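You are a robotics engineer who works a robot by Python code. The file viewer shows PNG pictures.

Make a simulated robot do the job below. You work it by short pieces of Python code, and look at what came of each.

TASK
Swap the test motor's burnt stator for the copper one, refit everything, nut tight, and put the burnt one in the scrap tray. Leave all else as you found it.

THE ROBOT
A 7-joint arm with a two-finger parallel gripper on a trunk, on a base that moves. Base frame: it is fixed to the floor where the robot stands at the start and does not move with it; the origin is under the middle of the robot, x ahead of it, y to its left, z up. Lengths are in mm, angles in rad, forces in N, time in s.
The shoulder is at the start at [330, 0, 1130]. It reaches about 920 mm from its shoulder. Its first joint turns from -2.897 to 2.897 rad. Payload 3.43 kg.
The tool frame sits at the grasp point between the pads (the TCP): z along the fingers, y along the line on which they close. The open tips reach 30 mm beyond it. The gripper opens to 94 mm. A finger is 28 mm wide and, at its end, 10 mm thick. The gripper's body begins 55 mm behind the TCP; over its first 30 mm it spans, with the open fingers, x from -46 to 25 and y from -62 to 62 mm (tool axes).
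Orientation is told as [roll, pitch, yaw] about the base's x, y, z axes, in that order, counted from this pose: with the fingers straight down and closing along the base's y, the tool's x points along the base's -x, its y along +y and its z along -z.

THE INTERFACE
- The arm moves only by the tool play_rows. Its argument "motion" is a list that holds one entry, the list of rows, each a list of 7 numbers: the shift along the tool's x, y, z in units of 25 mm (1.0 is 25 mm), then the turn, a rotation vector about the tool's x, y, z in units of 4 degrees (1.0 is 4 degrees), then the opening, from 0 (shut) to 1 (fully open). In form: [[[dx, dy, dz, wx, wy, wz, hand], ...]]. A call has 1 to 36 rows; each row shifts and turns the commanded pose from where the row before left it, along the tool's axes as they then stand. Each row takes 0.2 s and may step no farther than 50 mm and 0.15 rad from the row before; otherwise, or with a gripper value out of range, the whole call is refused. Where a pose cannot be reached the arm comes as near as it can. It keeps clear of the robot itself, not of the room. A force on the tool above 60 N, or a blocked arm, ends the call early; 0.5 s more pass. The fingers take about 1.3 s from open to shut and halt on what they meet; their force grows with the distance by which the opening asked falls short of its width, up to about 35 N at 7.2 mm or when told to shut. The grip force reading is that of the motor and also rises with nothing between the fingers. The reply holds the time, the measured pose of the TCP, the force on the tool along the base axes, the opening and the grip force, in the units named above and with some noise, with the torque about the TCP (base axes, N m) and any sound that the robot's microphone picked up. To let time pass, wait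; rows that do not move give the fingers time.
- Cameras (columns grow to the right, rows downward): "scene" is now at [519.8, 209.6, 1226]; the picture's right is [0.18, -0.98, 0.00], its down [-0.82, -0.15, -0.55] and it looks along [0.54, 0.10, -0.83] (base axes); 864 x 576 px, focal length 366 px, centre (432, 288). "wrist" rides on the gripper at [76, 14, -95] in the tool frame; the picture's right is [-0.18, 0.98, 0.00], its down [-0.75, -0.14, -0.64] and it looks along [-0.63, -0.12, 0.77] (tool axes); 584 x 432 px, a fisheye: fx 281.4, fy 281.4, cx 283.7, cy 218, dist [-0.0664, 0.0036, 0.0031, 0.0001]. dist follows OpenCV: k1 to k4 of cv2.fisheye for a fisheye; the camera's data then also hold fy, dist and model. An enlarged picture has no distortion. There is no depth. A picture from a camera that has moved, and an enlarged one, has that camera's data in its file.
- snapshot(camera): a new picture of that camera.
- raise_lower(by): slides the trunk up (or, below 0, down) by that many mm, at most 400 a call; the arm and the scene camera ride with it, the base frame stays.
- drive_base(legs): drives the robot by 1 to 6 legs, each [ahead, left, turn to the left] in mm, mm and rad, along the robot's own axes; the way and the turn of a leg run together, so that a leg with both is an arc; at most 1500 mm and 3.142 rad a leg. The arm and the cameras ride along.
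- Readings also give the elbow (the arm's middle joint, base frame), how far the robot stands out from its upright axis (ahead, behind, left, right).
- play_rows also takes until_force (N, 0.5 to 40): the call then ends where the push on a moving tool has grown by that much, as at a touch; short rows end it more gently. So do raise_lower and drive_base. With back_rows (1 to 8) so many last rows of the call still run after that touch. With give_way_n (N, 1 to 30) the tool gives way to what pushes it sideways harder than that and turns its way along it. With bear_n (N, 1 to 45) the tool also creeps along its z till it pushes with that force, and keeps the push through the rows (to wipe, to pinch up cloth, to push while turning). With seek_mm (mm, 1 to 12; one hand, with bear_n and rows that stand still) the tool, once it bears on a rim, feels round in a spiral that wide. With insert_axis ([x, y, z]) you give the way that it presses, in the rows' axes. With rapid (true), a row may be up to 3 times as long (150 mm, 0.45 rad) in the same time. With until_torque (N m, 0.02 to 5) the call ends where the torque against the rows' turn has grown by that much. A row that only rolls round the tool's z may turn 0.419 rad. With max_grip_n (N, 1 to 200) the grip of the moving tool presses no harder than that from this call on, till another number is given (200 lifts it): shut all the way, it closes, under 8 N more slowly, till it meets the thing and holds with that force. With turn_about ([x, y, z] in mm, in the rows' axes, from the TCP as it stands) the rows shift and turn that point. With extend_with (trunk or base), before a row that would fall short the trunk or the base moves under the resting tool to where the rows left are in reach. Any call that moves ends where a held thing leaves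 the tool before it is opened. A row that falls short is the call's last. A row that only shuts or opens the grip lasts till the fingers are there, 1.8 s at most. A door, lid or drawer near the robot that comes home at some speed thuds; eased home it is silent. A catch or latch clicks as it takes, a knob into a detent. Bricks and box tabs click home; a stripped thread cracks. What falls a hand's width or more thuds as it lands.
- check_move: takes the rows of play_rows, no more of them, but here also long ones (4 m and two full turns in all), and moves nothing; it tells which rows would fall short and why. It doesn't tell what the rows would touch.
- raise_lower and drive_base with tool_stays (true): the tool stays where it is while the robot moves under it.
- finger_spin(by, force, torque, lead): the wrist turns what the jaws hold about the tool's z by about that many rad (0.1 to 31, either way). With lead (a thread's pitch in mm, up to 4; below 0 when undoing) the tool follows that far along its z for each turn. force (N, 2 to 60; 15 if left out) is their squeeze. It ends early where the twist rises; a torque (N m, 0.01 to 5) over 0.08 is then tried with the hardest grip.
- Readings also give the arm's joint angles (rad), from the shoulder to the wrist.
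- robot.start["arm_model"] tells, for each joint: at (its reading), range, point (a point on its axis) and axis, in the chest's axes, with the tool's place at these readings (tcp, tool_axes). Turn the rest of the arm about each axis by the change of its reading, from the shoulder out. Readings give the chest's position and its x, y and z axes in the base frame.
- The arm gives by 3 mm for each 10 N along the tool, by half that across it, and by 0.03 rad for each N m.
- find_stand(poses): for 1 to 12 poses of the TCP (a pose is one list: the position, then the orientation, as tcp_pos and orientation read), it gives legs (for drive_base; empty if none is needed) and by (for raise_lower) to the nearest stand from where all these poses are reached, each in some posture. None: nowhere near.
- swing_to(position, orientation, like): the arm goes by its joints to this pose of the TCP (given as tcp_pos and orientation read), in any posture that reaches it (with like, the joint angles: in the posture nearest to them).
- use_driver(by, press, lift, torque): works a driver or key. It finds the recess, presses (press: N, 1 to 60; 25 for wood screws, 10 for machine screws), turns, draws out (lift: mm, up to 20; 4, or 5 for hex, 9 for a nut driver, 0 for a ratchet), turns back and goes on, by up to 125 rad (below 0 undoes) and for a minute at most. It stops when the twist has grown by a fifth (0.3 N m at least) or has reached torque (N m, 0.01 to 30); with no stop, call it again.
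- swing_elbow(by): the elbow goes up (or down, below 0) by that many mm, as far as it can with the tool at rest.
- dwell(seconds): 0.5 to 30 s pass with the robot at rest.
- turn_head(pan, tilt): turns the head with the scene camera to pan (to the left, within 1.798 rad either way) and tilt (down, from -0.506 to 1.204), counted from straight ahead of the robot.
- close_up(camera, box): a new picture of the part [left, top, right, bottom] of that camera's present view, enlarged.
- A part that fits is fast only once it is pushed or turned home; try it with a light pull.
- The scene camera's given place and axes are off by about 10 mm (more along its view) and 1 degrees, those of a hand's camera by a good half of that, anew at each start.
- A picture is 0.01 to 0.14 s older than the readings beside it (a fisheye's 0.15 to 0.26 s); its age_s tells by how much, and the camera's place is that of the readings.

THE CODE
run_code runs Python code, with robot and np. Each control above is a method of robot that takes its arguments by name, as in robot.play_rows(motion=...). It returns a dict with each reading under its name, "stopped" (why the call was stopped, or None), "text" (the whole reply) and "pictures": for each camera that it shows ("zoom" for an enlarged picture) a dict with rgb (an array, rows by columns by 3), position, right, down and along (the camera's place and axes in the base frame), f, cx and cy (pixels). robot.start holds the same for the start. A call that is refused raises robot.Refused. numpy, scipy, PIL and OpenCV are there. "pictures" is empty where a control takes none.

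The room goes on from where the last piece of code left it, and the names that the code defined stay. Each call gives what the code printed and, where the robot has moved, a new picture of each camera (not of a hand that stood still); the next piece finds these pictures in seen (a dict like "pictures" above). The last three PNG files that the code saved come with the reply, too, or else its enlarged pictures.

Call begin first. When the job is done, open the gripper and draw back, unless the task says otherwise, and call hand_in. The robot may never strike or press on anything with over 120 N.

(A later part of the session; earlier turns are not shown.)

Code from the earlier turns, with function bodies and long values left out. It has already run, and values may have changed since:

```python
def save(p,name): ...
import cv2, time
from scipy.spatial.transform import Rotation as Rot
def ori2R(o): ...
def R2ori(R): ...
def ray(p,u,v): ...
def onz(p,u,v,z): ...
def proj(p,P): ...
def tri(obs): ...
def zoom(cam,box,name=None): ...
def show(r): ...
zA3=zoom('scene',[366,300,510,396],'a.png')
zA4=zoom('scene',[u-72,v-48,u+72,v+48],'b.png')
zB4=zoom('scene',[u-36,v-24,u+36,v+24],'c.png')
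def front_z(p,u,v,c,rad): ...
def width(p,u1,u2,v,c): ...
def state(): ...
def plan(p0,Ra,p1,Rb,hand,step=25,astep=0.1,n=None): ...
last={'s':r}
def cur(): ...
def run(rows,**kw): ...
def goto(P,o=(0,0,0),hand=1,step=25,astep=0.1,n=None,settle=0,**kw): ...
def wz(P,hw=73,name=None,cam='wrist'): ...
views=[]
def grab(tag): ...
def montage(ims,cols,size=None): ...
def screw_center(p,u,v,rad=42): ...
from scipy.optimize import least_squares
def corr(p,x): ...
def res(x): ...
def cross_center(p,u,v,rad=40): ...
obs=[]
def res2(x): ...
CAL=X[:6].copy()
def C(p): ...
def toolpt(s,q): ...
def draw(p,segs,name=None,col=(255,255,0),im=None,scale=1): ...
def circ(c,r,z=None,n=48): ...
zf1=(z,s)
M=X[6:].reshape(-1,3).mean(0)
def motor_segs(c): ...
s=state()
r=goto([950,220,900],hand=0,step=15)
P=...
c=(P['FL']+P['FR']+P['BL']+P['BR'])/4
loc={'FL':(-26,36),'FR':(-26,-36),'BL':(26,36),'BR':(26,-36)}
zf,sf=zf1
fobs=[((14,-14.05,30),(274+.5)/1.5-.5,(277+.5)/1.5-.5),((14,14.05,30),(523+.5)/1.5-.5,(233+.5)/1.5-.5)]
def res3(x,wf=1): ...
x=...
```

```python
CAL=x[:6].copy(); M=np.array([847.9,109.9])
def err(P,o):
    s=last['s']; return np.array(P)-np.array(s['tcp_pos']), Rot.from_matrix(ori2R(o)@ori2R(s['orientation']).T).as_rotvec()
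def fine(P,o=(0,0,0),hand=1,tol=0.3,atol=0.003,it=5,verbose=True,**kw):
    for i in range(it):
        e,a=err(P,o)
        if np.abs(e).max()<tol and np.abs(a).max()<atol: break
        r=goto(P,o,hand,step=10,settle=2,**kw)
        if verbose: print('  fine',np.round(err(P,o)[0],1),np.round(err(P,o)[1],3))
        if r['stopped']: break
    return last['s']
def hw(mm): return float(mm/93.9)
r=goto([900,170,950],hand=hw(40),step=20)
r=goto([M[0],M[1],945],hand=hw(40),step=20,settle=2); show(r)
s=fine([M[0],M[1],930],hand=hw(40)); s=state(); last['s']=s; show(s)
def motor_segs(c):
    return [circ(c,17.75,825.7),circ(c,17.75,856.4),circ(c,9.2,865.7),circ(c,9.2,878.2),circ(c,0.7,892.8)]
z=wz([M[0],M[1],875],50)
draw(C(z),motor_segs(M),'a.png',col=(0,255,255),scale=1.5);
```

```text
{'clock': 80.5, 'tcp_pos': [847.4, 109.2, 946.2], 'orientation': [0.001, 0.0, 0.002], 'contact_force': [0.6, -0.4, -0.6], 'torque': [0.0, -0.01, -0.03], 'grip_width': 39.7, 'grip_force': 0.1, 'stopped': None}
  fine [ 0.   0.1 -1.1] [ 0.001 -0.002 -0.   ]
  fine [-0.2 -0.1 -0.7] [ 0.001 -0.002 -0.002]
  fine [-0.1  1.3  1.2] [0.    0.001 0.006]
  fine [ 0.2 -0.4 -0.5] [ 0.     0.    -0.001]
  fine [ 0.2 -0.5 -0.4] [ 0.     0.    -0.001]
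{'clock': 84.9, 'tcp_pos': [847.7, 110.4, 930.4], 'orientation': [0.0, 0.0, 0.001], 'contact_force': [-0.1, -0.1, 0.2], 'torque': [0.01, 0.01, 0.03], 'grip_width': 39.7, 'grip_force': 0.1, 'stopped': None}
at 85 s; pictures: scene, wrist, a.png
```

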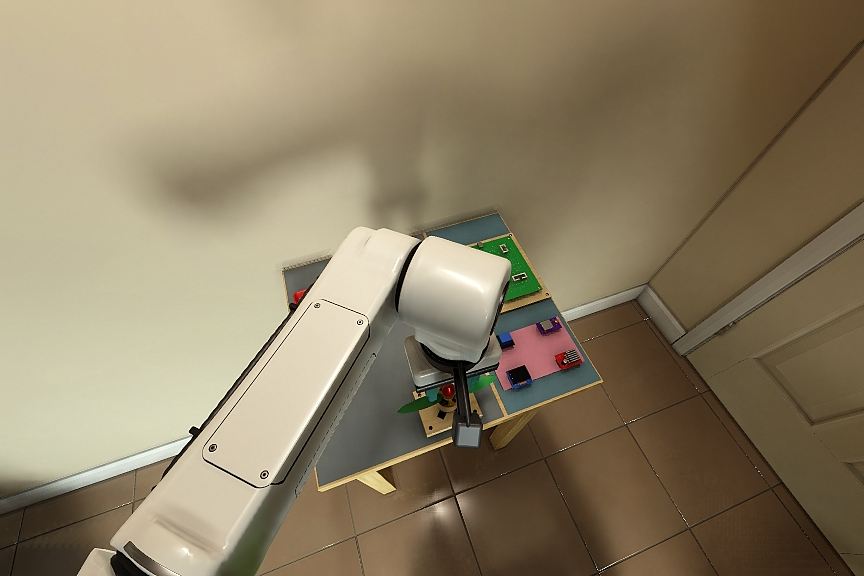

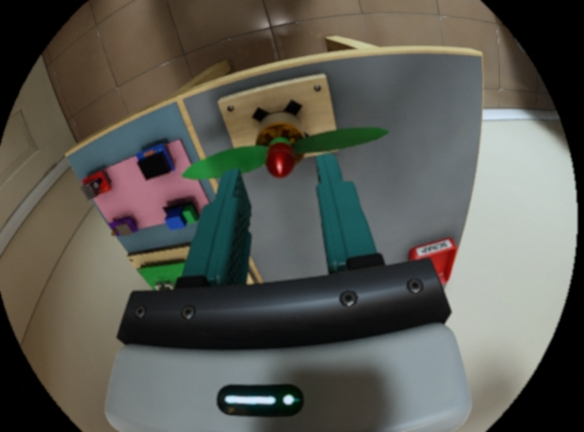

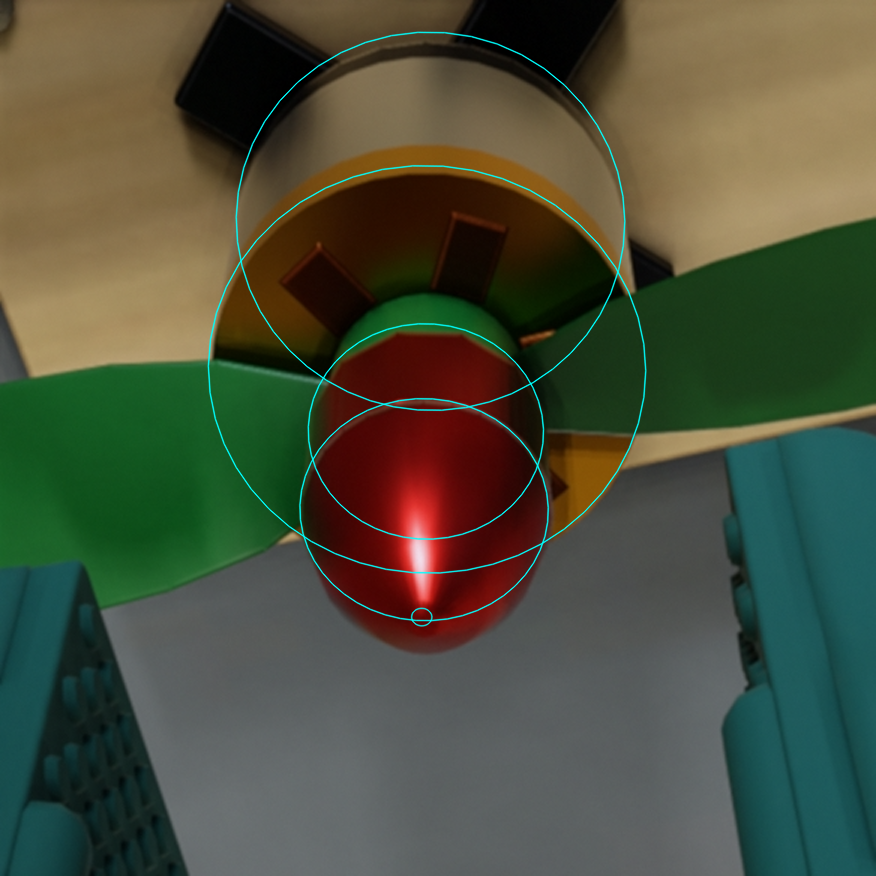

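```python
M=np.array([848.5,110.1])
r=goto([M[0],M[1],899],hand=hw(34),step=4,settle=2,until_force=4); show(r)
s=state(); last['s']=s; show(s)
z=wz([M[0],M[1],872],55)
draw(C(z),motor_segs(M),'a.png',col=(0,255,255),scale=1.5);
```

```text
{'clock': 87.1, 'tcp_pos': [848.1, 110.0, 897.7], 'orientation': [0.0, 0.0, 0.001], 'contact_force': [0.5, -0.9, -0.3], 'torque': [0.01, 0.02, 0.0], 'grip_width': 34.2, 'grip_force': 0.0, 'stopped': None}
{'clock': 87.6, 'tcp_pos': [848.1, 109.9, 897.8], 'orientation': [0.0, 0.0, 0.001], 'contact_force': [0.1, 0.4, 0.2], 'torque': [-0.01, 0.03, -0.02], 'grip_width': 34.2, 'grip_force': 0.1, 'stopped': None}
at 88 s; pictures: scene, wrist, a.png
```

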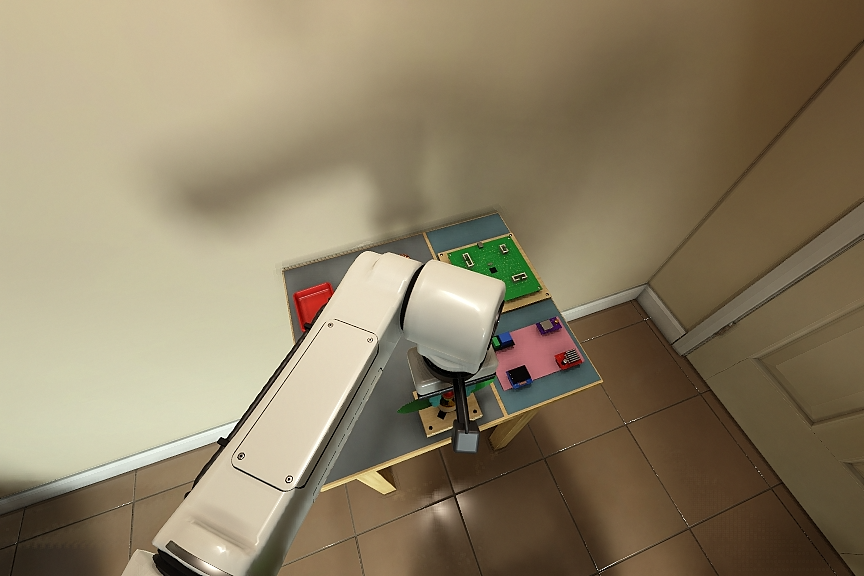

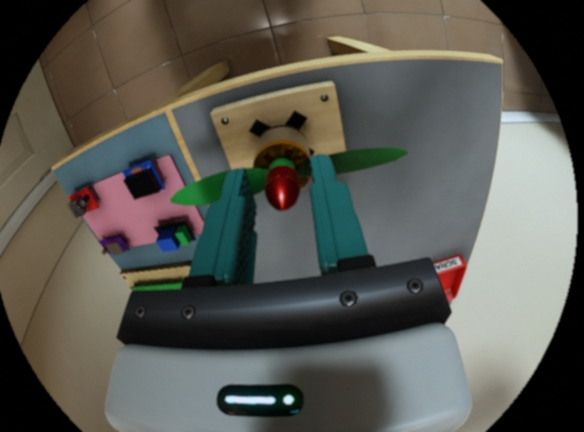

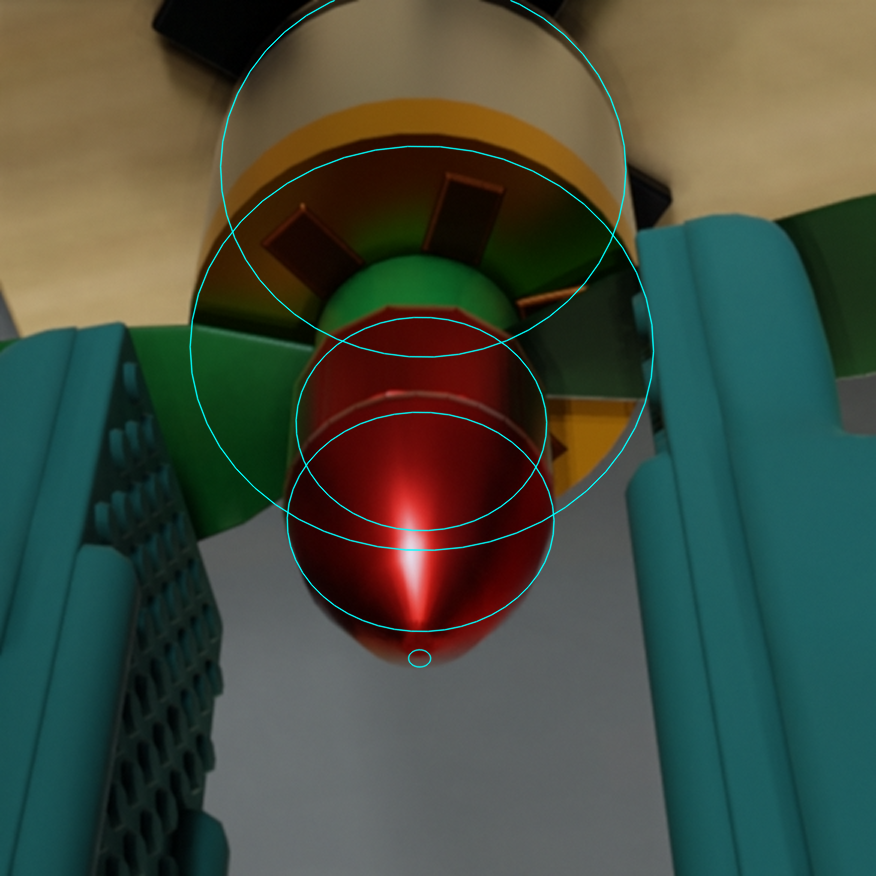

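```python
r=run([[0,0,0,0,0,0,0]],max_grip_n=25); s=state(); last['s']=s; show(s)
z=wz([M[0],M[1],872],55,'a.png')
r=robot.finger_spin(by=-1.0,force=25,torque=0.6,lead=-1.0); last['s']=r; print(r['text'])
z=wz([M[0],M[1],872],70,'b.png')
```

```text
{'clock': 89.7, 'tcp_pos': [848.4, 110.3, 898.1], 'orientation': [-0.001, 0.002, 0.001], 'contact_force': [-0.1, -0.5, 1.0], 'torque': [0.02, -0.02, -0.02], 'grip_width': 18.1, 'grip_force': 21.1, 'stopped': None}
clock: 95.0
tcp_pos: [848.3, 109.9, 897.5]
orientation: [-0.004, 0.001, 1.0]
contact_force: [0.2, -0.1, -0.2]
mean force: [-0.31, 0.47, 0.44]
torque: [0.0, -0.03, 0.0]
grip_width: 28.9
grip_force: 0.1
joint angles: [-1.571, 0.885, 1.682, 2.049, -0.908, -1.784, -1.445]
elbow: [568.8, 279.9, 1055.1]
trunk travel left (down, up): [-489.0, 121.0]
robot x, y, heading: [204.3, 1.0, -0.001]
stands out: [723.0, 450.0, 368.0, 290.0]
chest position: [530.9, -1.0, 1293.4]
chest axes: [[1.0, -0.003, -0.0001], [0.003, 1.0, -0.0001], [0.0001, 0.0001, 1.0]]
head pan, tilt: [-0.302, 1.0]
stops so far: 1
fingers rolled: -0.995
strokes: 1
at 95 s; pictures: scene, wrist, a.png, b.png
```

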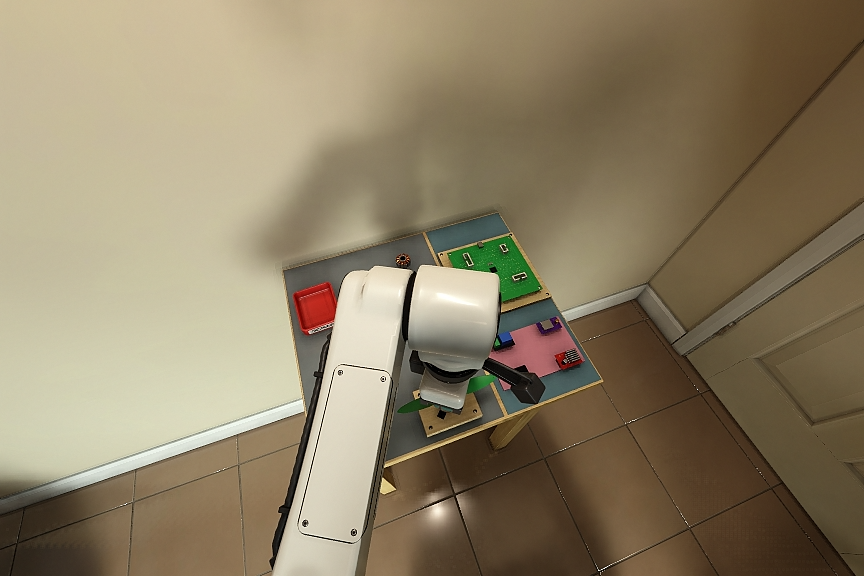

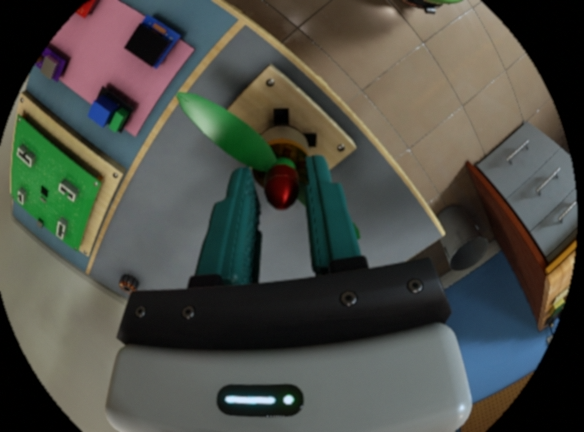

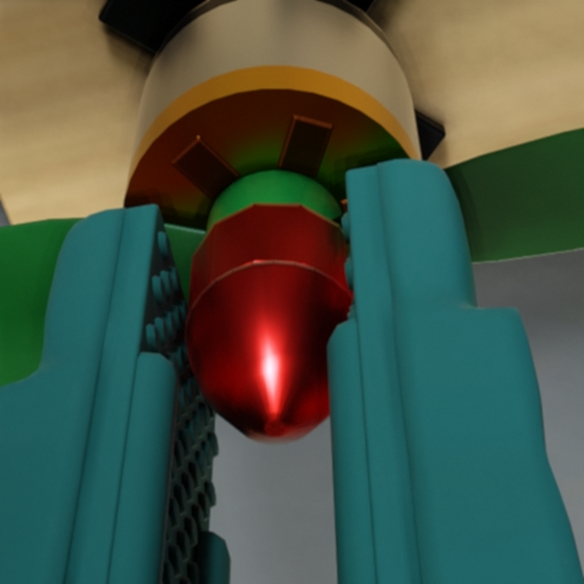

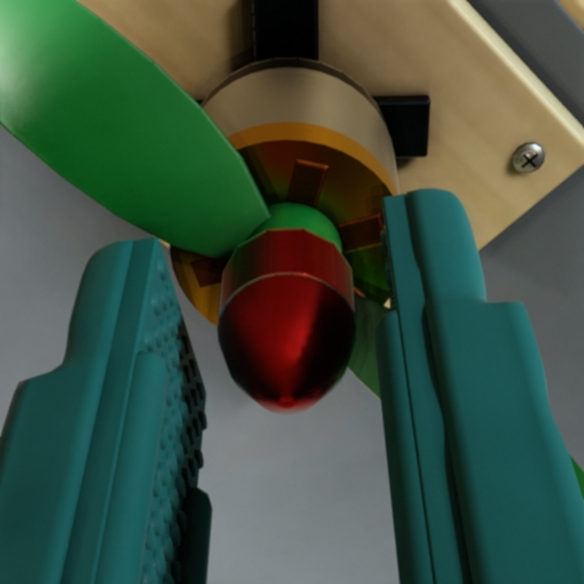

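```python
r=robot.finger_spin(by=-12.0,force=20,torque=0.6,lead=-1.0); last['s']=r; print(r['text'])
z=wz([M[0],M[1],872],55)
draw(C(z),motor_segs(M),'a.png',col=(0,255,255),scale=1.5);
```

```text
clock: 148.6
tcp_pos: [849.1, 110.3, 899.0]
orientation: [0.006, -0.002, 0.44]
contact_force: [-0.2, -0.4, 0.1]
mean force: [-0.1, -0.28, 0.25]
torque: [-0.05, 0.02, 0.04]
grip_width: 29.1
grip_force: 0.1
joint angles: [-1.524, 1.0, 1.742, 2.044, -0.983, -1.695, -0.976]
elbow: [583.7, 304.8, 1087.7]
trunk travel left (down, up): [-488.0, 122.0]
robot x, y, heading: [204.4, 1.0, -0.001]
stands out: [727.0, 450.0, 391.0, 290.0]
chest position: [531.8, -0.2, 1292.0]
chest axes: [[1.0, -0.0029, -0.0001], [0.0029, 1.0, -0.0001], [0.0001, 0.0001, 1.0]]
head pan, tilt: [-0.302, 1.0]
stops so far: 1
fingers rolled: -12.008
strokes: 5
at 149 s; pictures: scene, wrist, a.png
```

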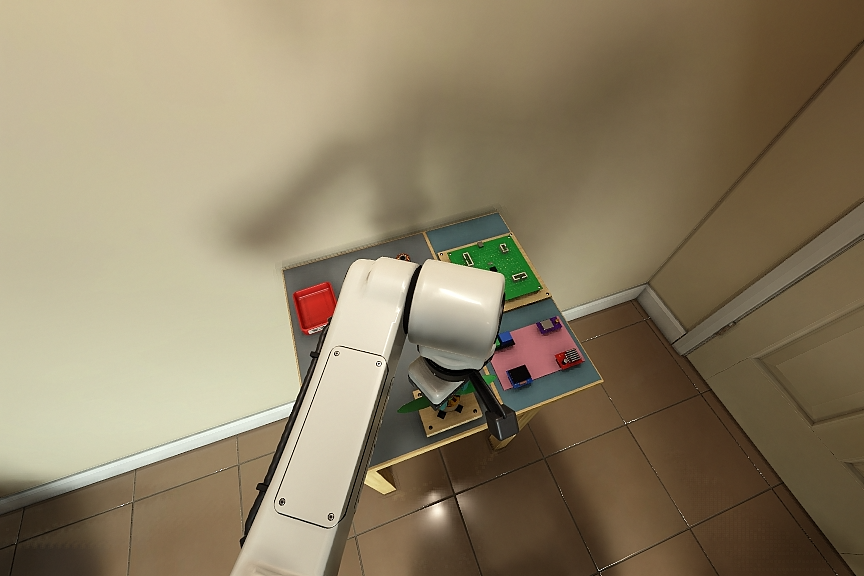

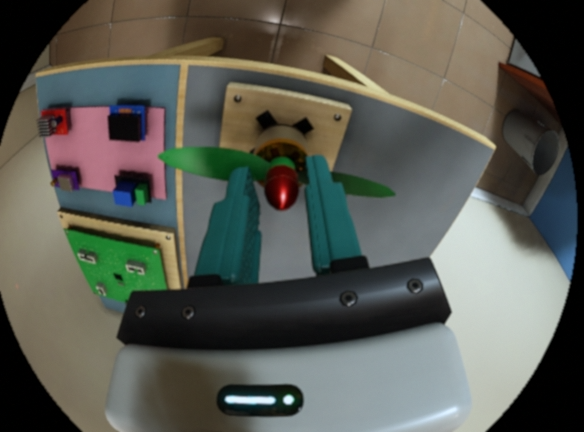

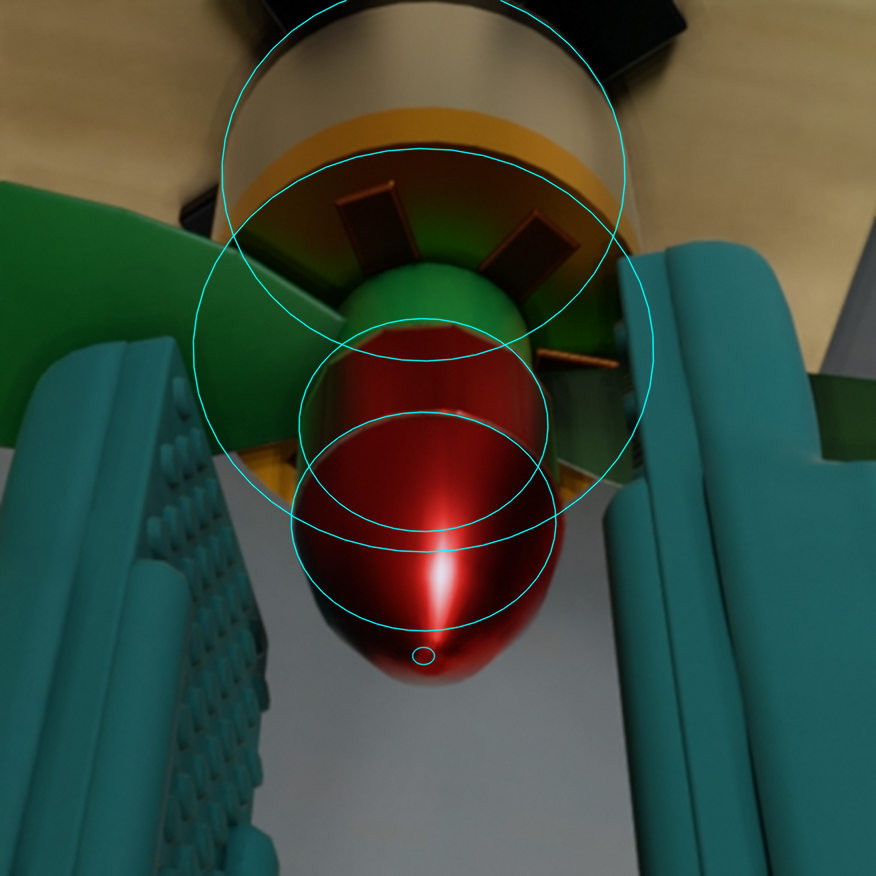

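```python
t0=time.time()
r=robot.finger_spin(by=-19.0,force=20,torque=0.6,lead=-1.0); last['s']=r; print(r['text']); print(time.time()-t0)
z=wz([M[0],M[1],872],55)
draw(C(z),motor_segs(M),'a.png',col=(0,255,255),scale=1.5);
```

```text
clock: 218.2
tcp_pos: [848.2, 110.9, 908.1]
orientation: [0.007, -0.012, 2.37]
contact_force: [-0.3, 0.4, 0.5]
torque: [0.05, -0.01, 0.0]
grip_width: 17.6
grip_force: 19.9
joint angles: [-1.588, 0.731, 1.56, 2.073, -0.801, -1.958, -2.7]
elbow: [564.6, 248.3, 1017.4]
trunk travel left (down, up): [-489.0, 121.0]
robot x, y, heading: [204.4, 1.0, -0.001]
stands out: [720.0, 450.0, 329.0, 290.0]
chest position: [530.1, -1.9, 1293.1]
chest axes: [[1.0, -0.0029, -0.0002], [0.0029, 1.0, -0.0001], [0.0002, 0.0001, 1.0]]
head pan, tilt: [-0.302, 1.0]
stops so far: 1
fingers rolled: -17.628
strokes: 7
stopped: it has come off its thread and is still held
49.72080397605896
at 218 s; pictures: scene, wrist, a.png
```

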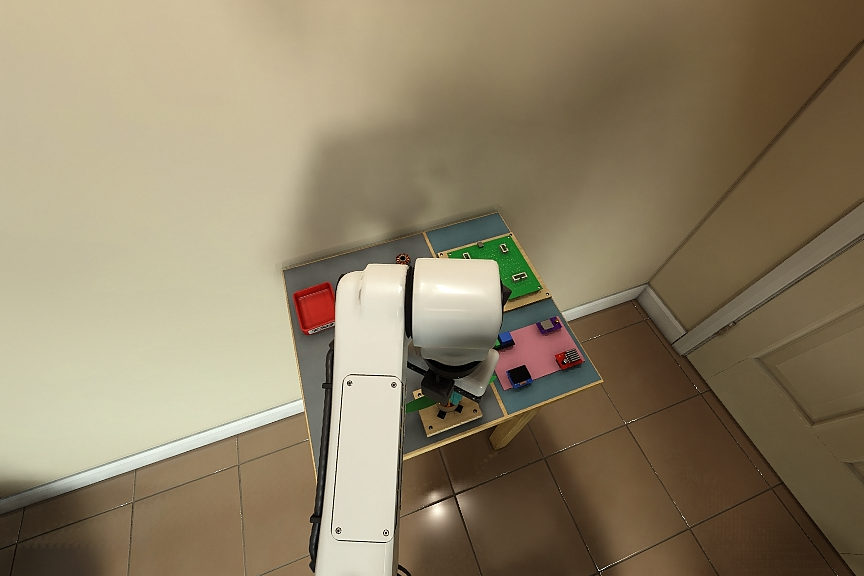

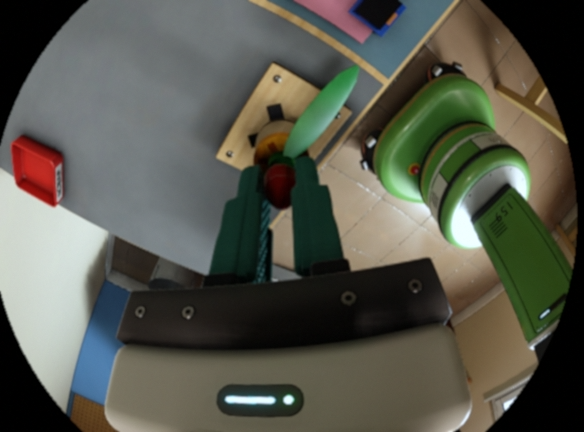

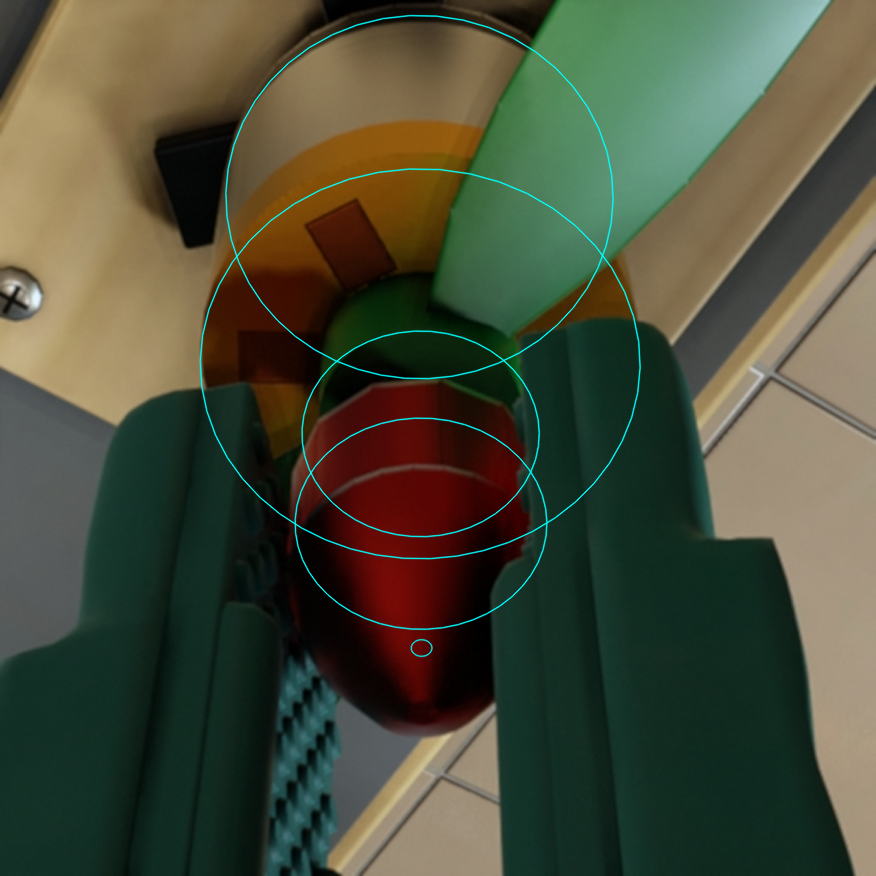

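```python
s=last['s']
r=goto([848.3,110.7,940],(0,0,2.37),hand=0,step=5,until_force=6); show(r)
r=goto([870,150,945],(0,0,1.2),hand=0,step=15,astep=0.12); show(r)
r=goto([890,170,940],(0,0,0),hand=0,step=15,astep=0.12,settle=2); show(r)
s=state(); last['s']=s; print(s['text'])
z=wz([M[0],M[1],862],45)
draw(C(z),[circ(M,17.75,856.4),circ(M,8,865.7),circ(M,2.5,871)],'a.png',col=(0,255,255),scale=1.5);
z=wz(toolpt(s,[0,0,20]),50,'b.png')
```

```text
{'clock': 220.1, 'tcp_pos': [848.7, 109.7, 940.3], 'orientation': [0.002, -0.001, 2.369], 'contact_force': [0.4, 0.2, 0.4], 'torque': [0.0, -0.04, 0.02], 'grip_width': 17.6, 'grip_force': 19.6, 'stopped': None}
{'clock': 222.6, 'tcp_pos': [869.9, 151.7, 945.6], 'orientation': [-0.002, 0.0, 1.202], 'contact_force': [-0.3, 0.4, -0.1], 'torque': [0.02, -0.04, -0.05], 'grip_width': 17.6, 'grip_force': 19.8, 'stopped': None}
{'clock': 225.3, 'tcp_pos': [889.2, 168.7, 940.2], 'orientation': [-0.001, 0.001, -0.002], 'contact_force': [0.1, -0.1, -0.2], 'torque': [0.03, 0.0, -0.03], 'grip_width': 17.6, 'grip_force': 20.0, 'stopped': None}
clock: 225.8
tcp_pos: [889.1, 168.6, 940.2]
orientation: [-0.001, 0.001, 0.0]
contact_force: [0.9, 0.6, 0.0]
mean force: [0.0, -0.25, 0.03]
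torque: [-0.02, -0.01, 0.0]
grip_width: 17.6
grip_force: 19.5
joint angles: [-1.435, 1.318, 1.777, 1.874, -1.267, -1.457, -0.487]
elbow: [616.2, 346.6, 1193.1]
trunk travel left (down, up): [-489.0, 121.0]
robot x, y, heading: [204.4, 1.0, -0.001]
stands out: [766.0, 450.0, 425.0, 290.0]
chest position: [530.5, -1.2, 1294.7]
chest axes: [[1.0, -0.0029, -0.0002], [0.0029, 1.0, -0.0001], [0.0002, 0.0001, 1.0]]
head pan, tilt: [-0.302, 1.0]
stops so far: 1
at 226 s; pictures: scene, wrist, a.png, b.png
```

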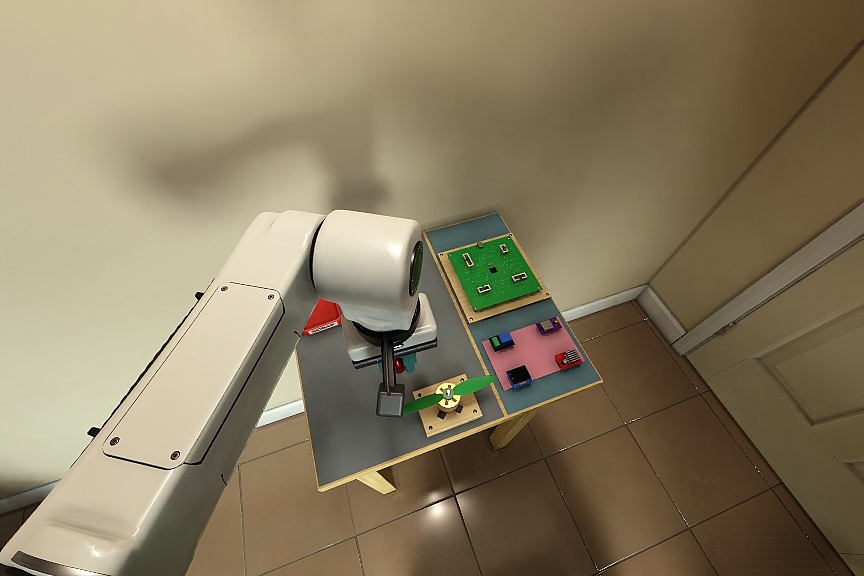

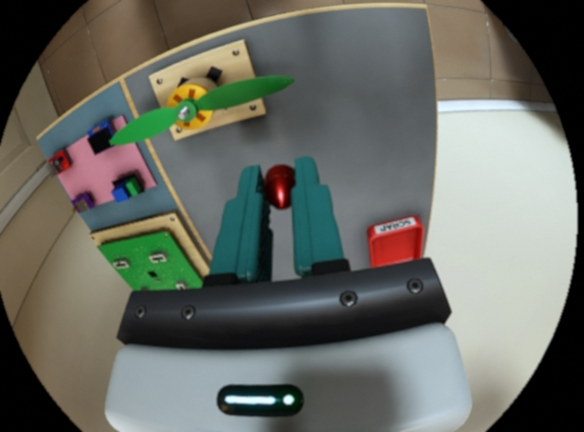

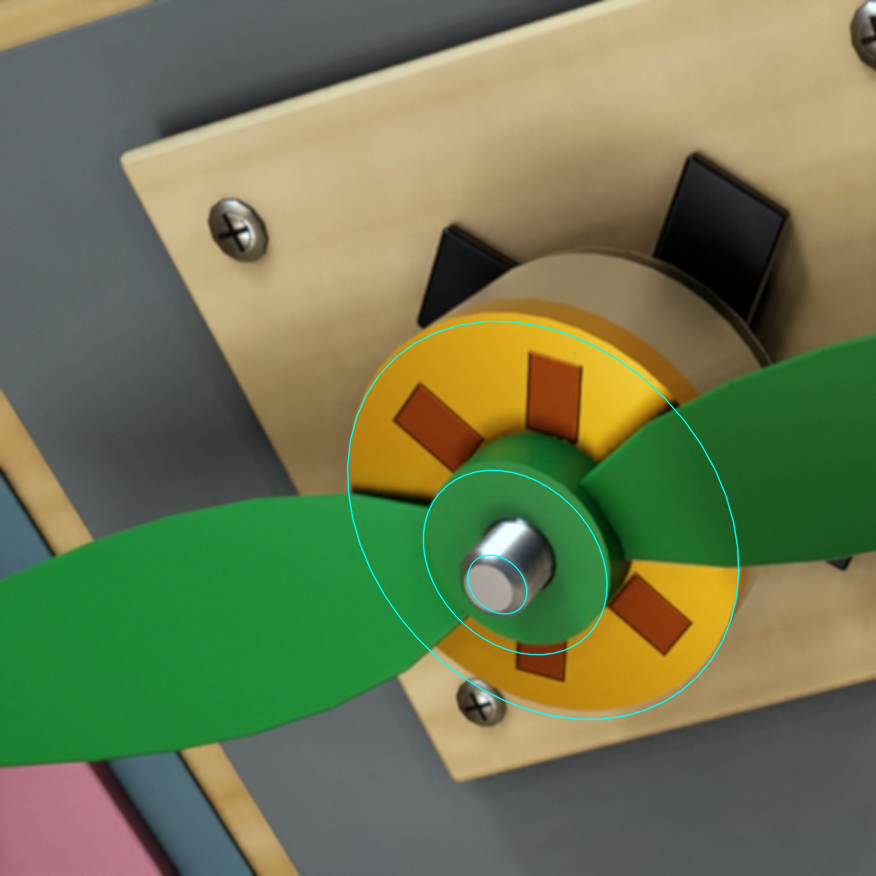

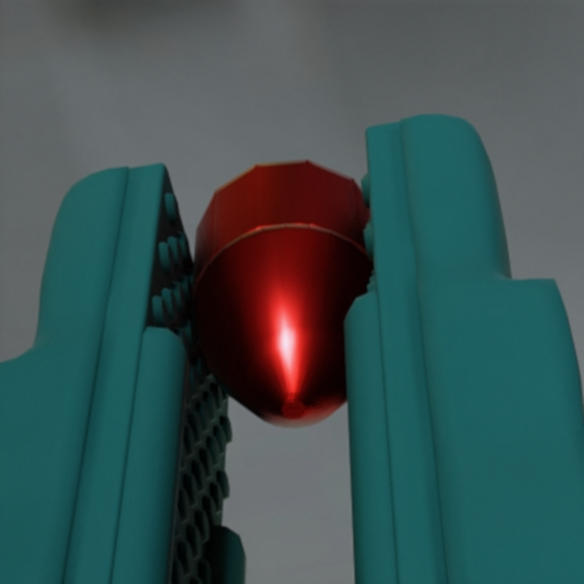

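```python
zNutHeld=(z,s)
NUT=np.array([880,270.])
r=goto([*NUT,900],hand=0,step=20); 
r=goto([*NUT,843],hand=0,step=12,settle=2); show(r)
s=fine([*NUT,841],hand=0,tol=1.5,atol=0.004,it=2)
r=run([[0,0,1/25,0,0,0,0]]*14,until_force=2.0); show(r)
s=state(); last['s']=s; show(s); nut_place=s
z=wz(toolpt(s,[0,0,20]),50,'b.png')
```

```text
{'clock': 228.9, 'tcp_pos': [880.0, 269.2, 842.7], 'orientation': [-0.004, -0.001, -0.001], 'contact_force': [0.0, 0.4, 0.2], 'torque': [-0.02, 0.05, -0.02], 'grip_width': 17.6, 'grip_force': 20.4, 'stopped': None}
  fine [-0.2 -1.4  0. ] [0.004 0.001 0.001]
  fine [0.2 0.8 0. ] [-0.006  0.003  0.001]
{'clock': 232.7, 'tcp_pos': [880.4, 270.1, 833.2], 'orientation': [0.006, -0.003, -0.001], 'contact_force': [-0.5, -0.7, 1.0], 'torque': [0.0, 0.01, 0.02], 'grip_width': 17.6, 'grip_force': 20.0, 'stopped': "stopped in row 10: the force on the tool changed by as much as was asked; the commanded pose now lies on the row's line, as far along as the tool got"}
{'clock': 233.2, 'tcp_pos': [880.4, 270.1, 833.2], 'orientation': [0.006, -0.003, -0.001], 'contact_force': [0.1, -0.4, 1.1], 'torque': [0.03, -0.01, -0.04], 'grip_width': 17.6, 'grip_force': 19.5, 'stopped': None}
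at 233 s; pictures: scene, wrist, b.png
```

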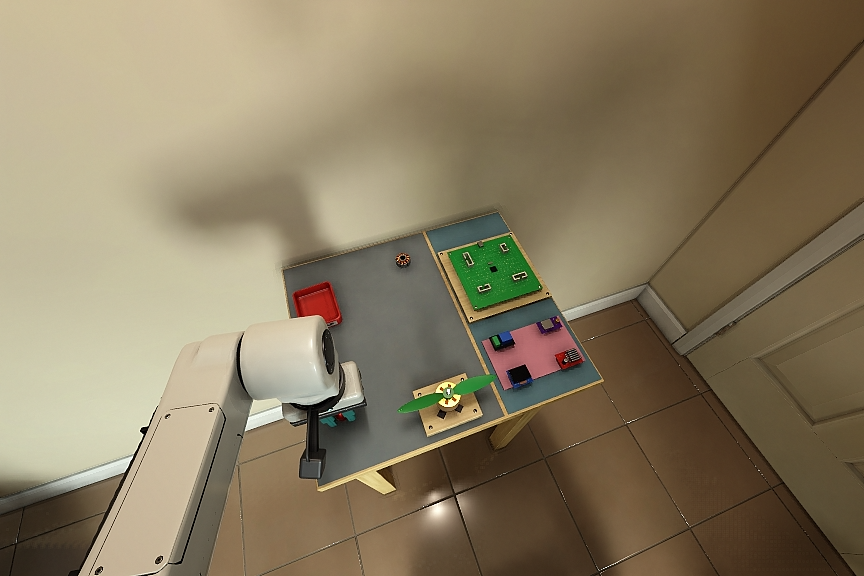

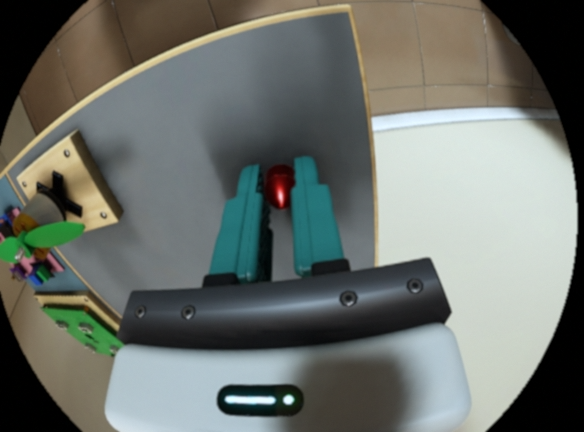

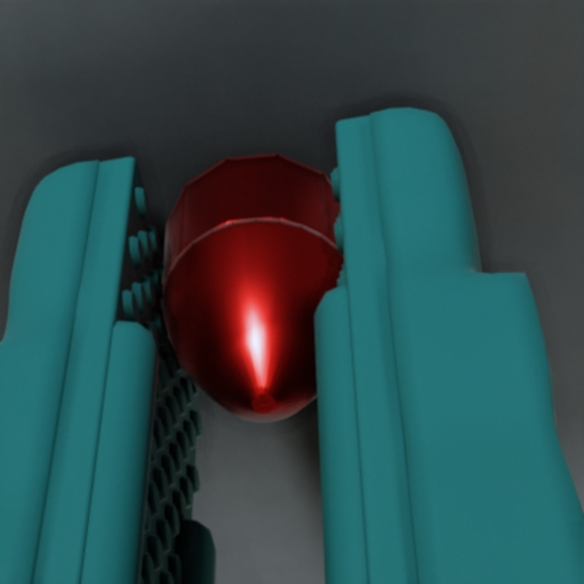

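```python
r=run([[0,0,0,0,0,0,hw(34)]]*2); show(r)
r=goto([*NUT,875],hand=hw(34),step=8); 
s=state(); last['s']=s
z=wz([*NUT,810],50)
draw(C(z),[circ(NUT,9.2,800),circ(NUT,9.2,812.5),circ(NUT,.7,827)],'a.png',col=(0,255,255))
r=goto([*NUT,930],hand=hw(34),step=15)
YP=0.05-np.pi/2
M=np.array([848.0,110.0])
r=goto([*M,925],(0,0,YP),hand=hw(34),step=15,astep=0.12,settle=2); show(r)
r=goto([*M,910],(0,0,YP),hand=hw(34),step=5,settle=2); s=state(); last['s']=s; show(s)
z=wz([M[0],M[1],862],50)
def tool_segs(s,w=None):
    w=s['grip_width']/2 if w is None else w
    return [[toolpt(s,q) for q in [[14,y,10],[14,y,30],[-14,y,30],[-14,y,10]]] for y in (w,-w)]
draw(C(z),[circ(M,17.75,856.4),circ(M,8,865.7),circ(M,2.4,872)],'b.png',col=(0,255,255),scale=1.5);
```

```text
{'clock': 234.2, 'tcp_pos': [880.6, 270.2, 832.8], 'orientation': [0.006, -0.003, -0.001], 'contact_force': [0.0, 0.4, 0.0], 'torque': [-0.02, 0.01, -0.01], 'grip_width': 34.6, 'grip_force': 0.0, 'stopped': None}
{'clock': 240.5, 'tcp_pos': [846.8, 112.3, 924.7], 'orientation': [0.002, 0.004, -1.52], 'contact_force': [-0.7, 0.6, 0.9], 'torque': [0.01, -0.02, 0.04], 'grip_width': 34.6, 'grip_force': 0.1, 'stopped': None}
{'clock': 242.1, 'tcp_pos': [849.0, 108.8, 908.9], 'orientation': [0.003, 0.001, -1.518], 'contact_force': [0.2, 1.1, -0.4], 'torque': [-0.02, -0.04, -0.03], 'grip_width': 34.6, 'grip_force': 0.2, 'stopped': None}
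at 242 s; pictures: scene, wrist, a.png, b.png
```

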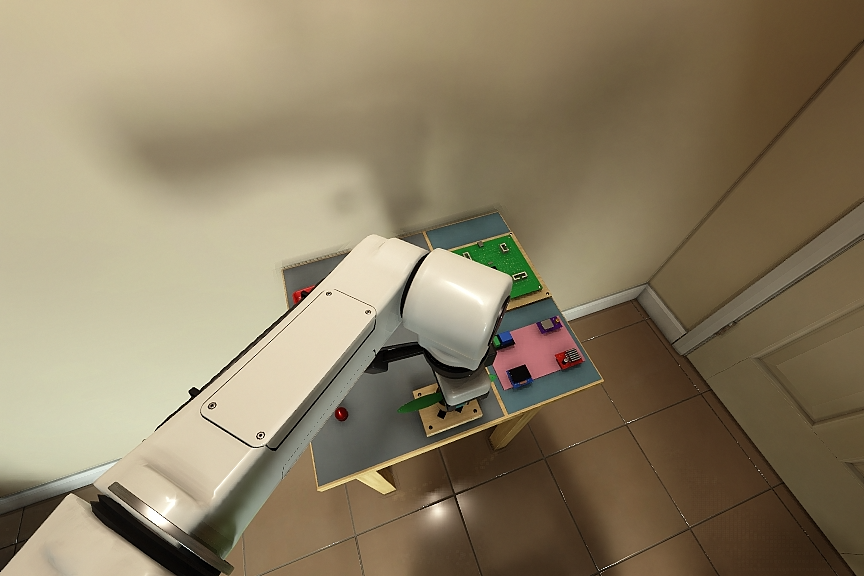

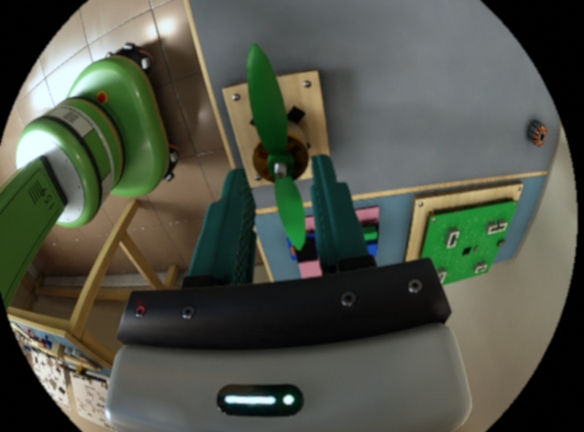

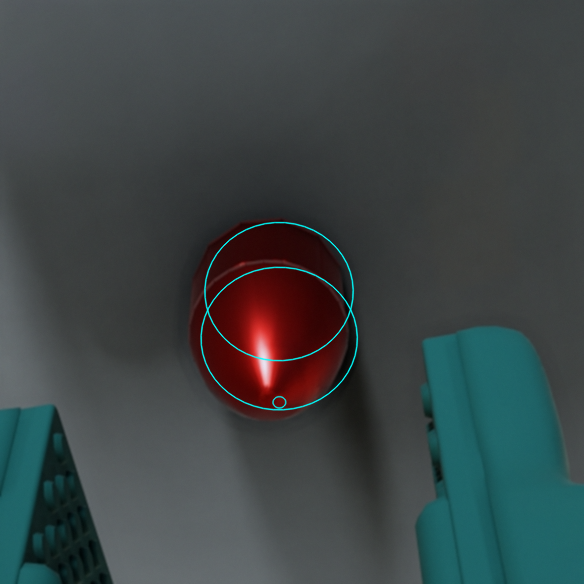

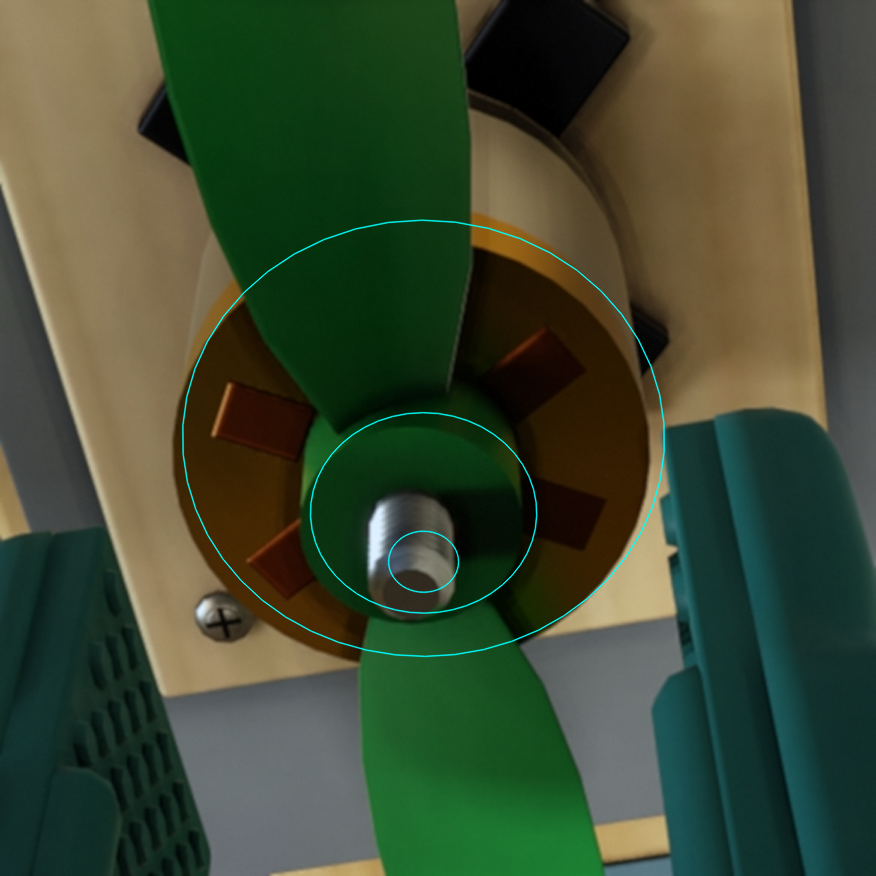

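```python
NUT=np.array([879.8,268.8])
r=goto([847.5,109.5,889],(0,0,YP),hand=hw(34),step=4,settle=2,until_force=3); s=state(); last['s']=s; show(s)
z=wz([M[0],M[1],862],50)
draw(C(z),[circ(M,17.75,856.4),circ(M,8,865.7),circ(M,2.4,872)],'a.png',col=(0,255,255),scale=1.5);
```

```text
{'clock': 244.2, 'tcp_pos': [848.2, 110.3, 889.0], 'orientation': [0.001, -0.007, -1.526], 'contact_force': [0.0, -0.4, 0.1], 'torque': [0.01, -0.02, 0.0], 'grip_width': 34.6, 'grip_force': 0.0, 'stopped': None}
at 244 s; pictures: scene, wrist, a.png
```

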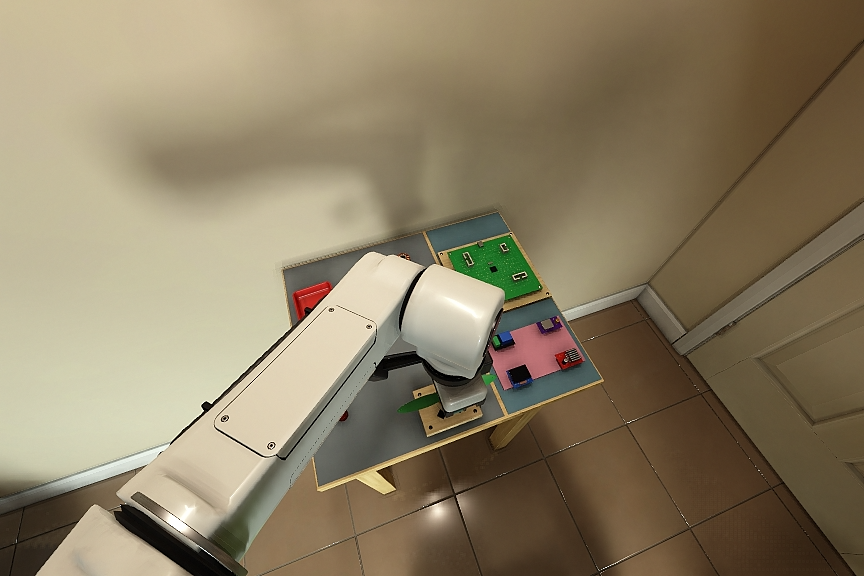

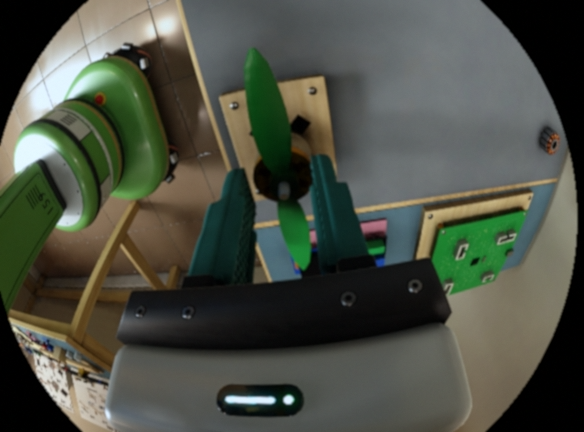

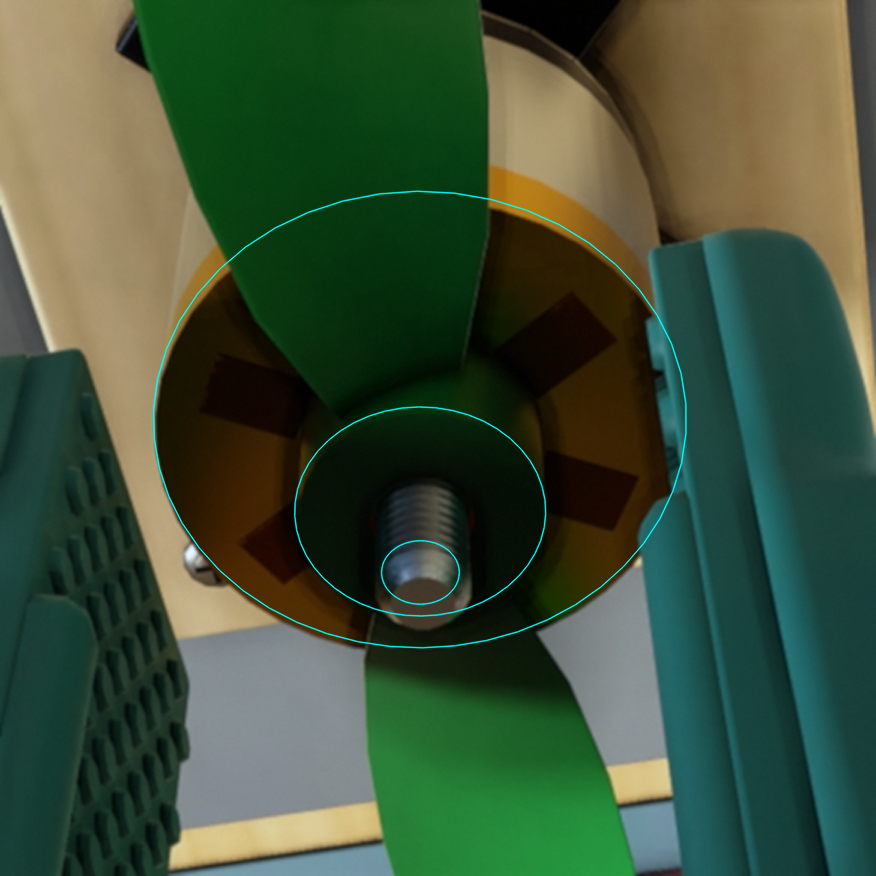

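```python
r=run([[0,0,0,0,0,0,0]],max_grip_n=15); s=state(); last['s']=s; show(s); prop_grip=s
zPropOn=wz([M[0],M[1],862],50,'a.png')
r=run([[0,0,-2/25,0,0,0,0]]*14,until_force=6); show(r)
s=state(); last['s']=s; show(s)
zPropHeld=(wz(toolpt(s,[0,0,30]),60,'b.png'),s)
```

```text
{'clock': 246.5, 'tcp_pos': [848.0, 108.9, 890.1], 'orientation': [0.004, -0.008, -1.525], 'contact_force': [3.2, -2.0, 1.1], 'torque': [-0.01, -0.04, 0.05], 'grip_width': 15.3, 'grip_force': 11.7, 'stopped': None}
{'clock': 249.6, 'tcp_pos': [848.7, 108.8, 917.9], 'orientation': [0.0, -0.006, -1.525], 'contact_force': [-0.4, 0.0, 0.8], 'torque': [0.0, 0.0, -0.03], 'grip_width': 15.3, 'grip_force': 12.1, 'stopped': None}
{'clock': 250.1, 'tcp_pos': [848.6, 108.9, 917.7], 'orientation': [0.0, -0.006, -1.525], 'contact_force': [-0.8, -0.1, 0.2], 'torque': [0.02, -0.01, 0.04], 'grip_width': 15.3, 'grip_force': 12.2, 'stopped': None}
at 250 s; pictures: scene, wrist, a.png, b.png
```

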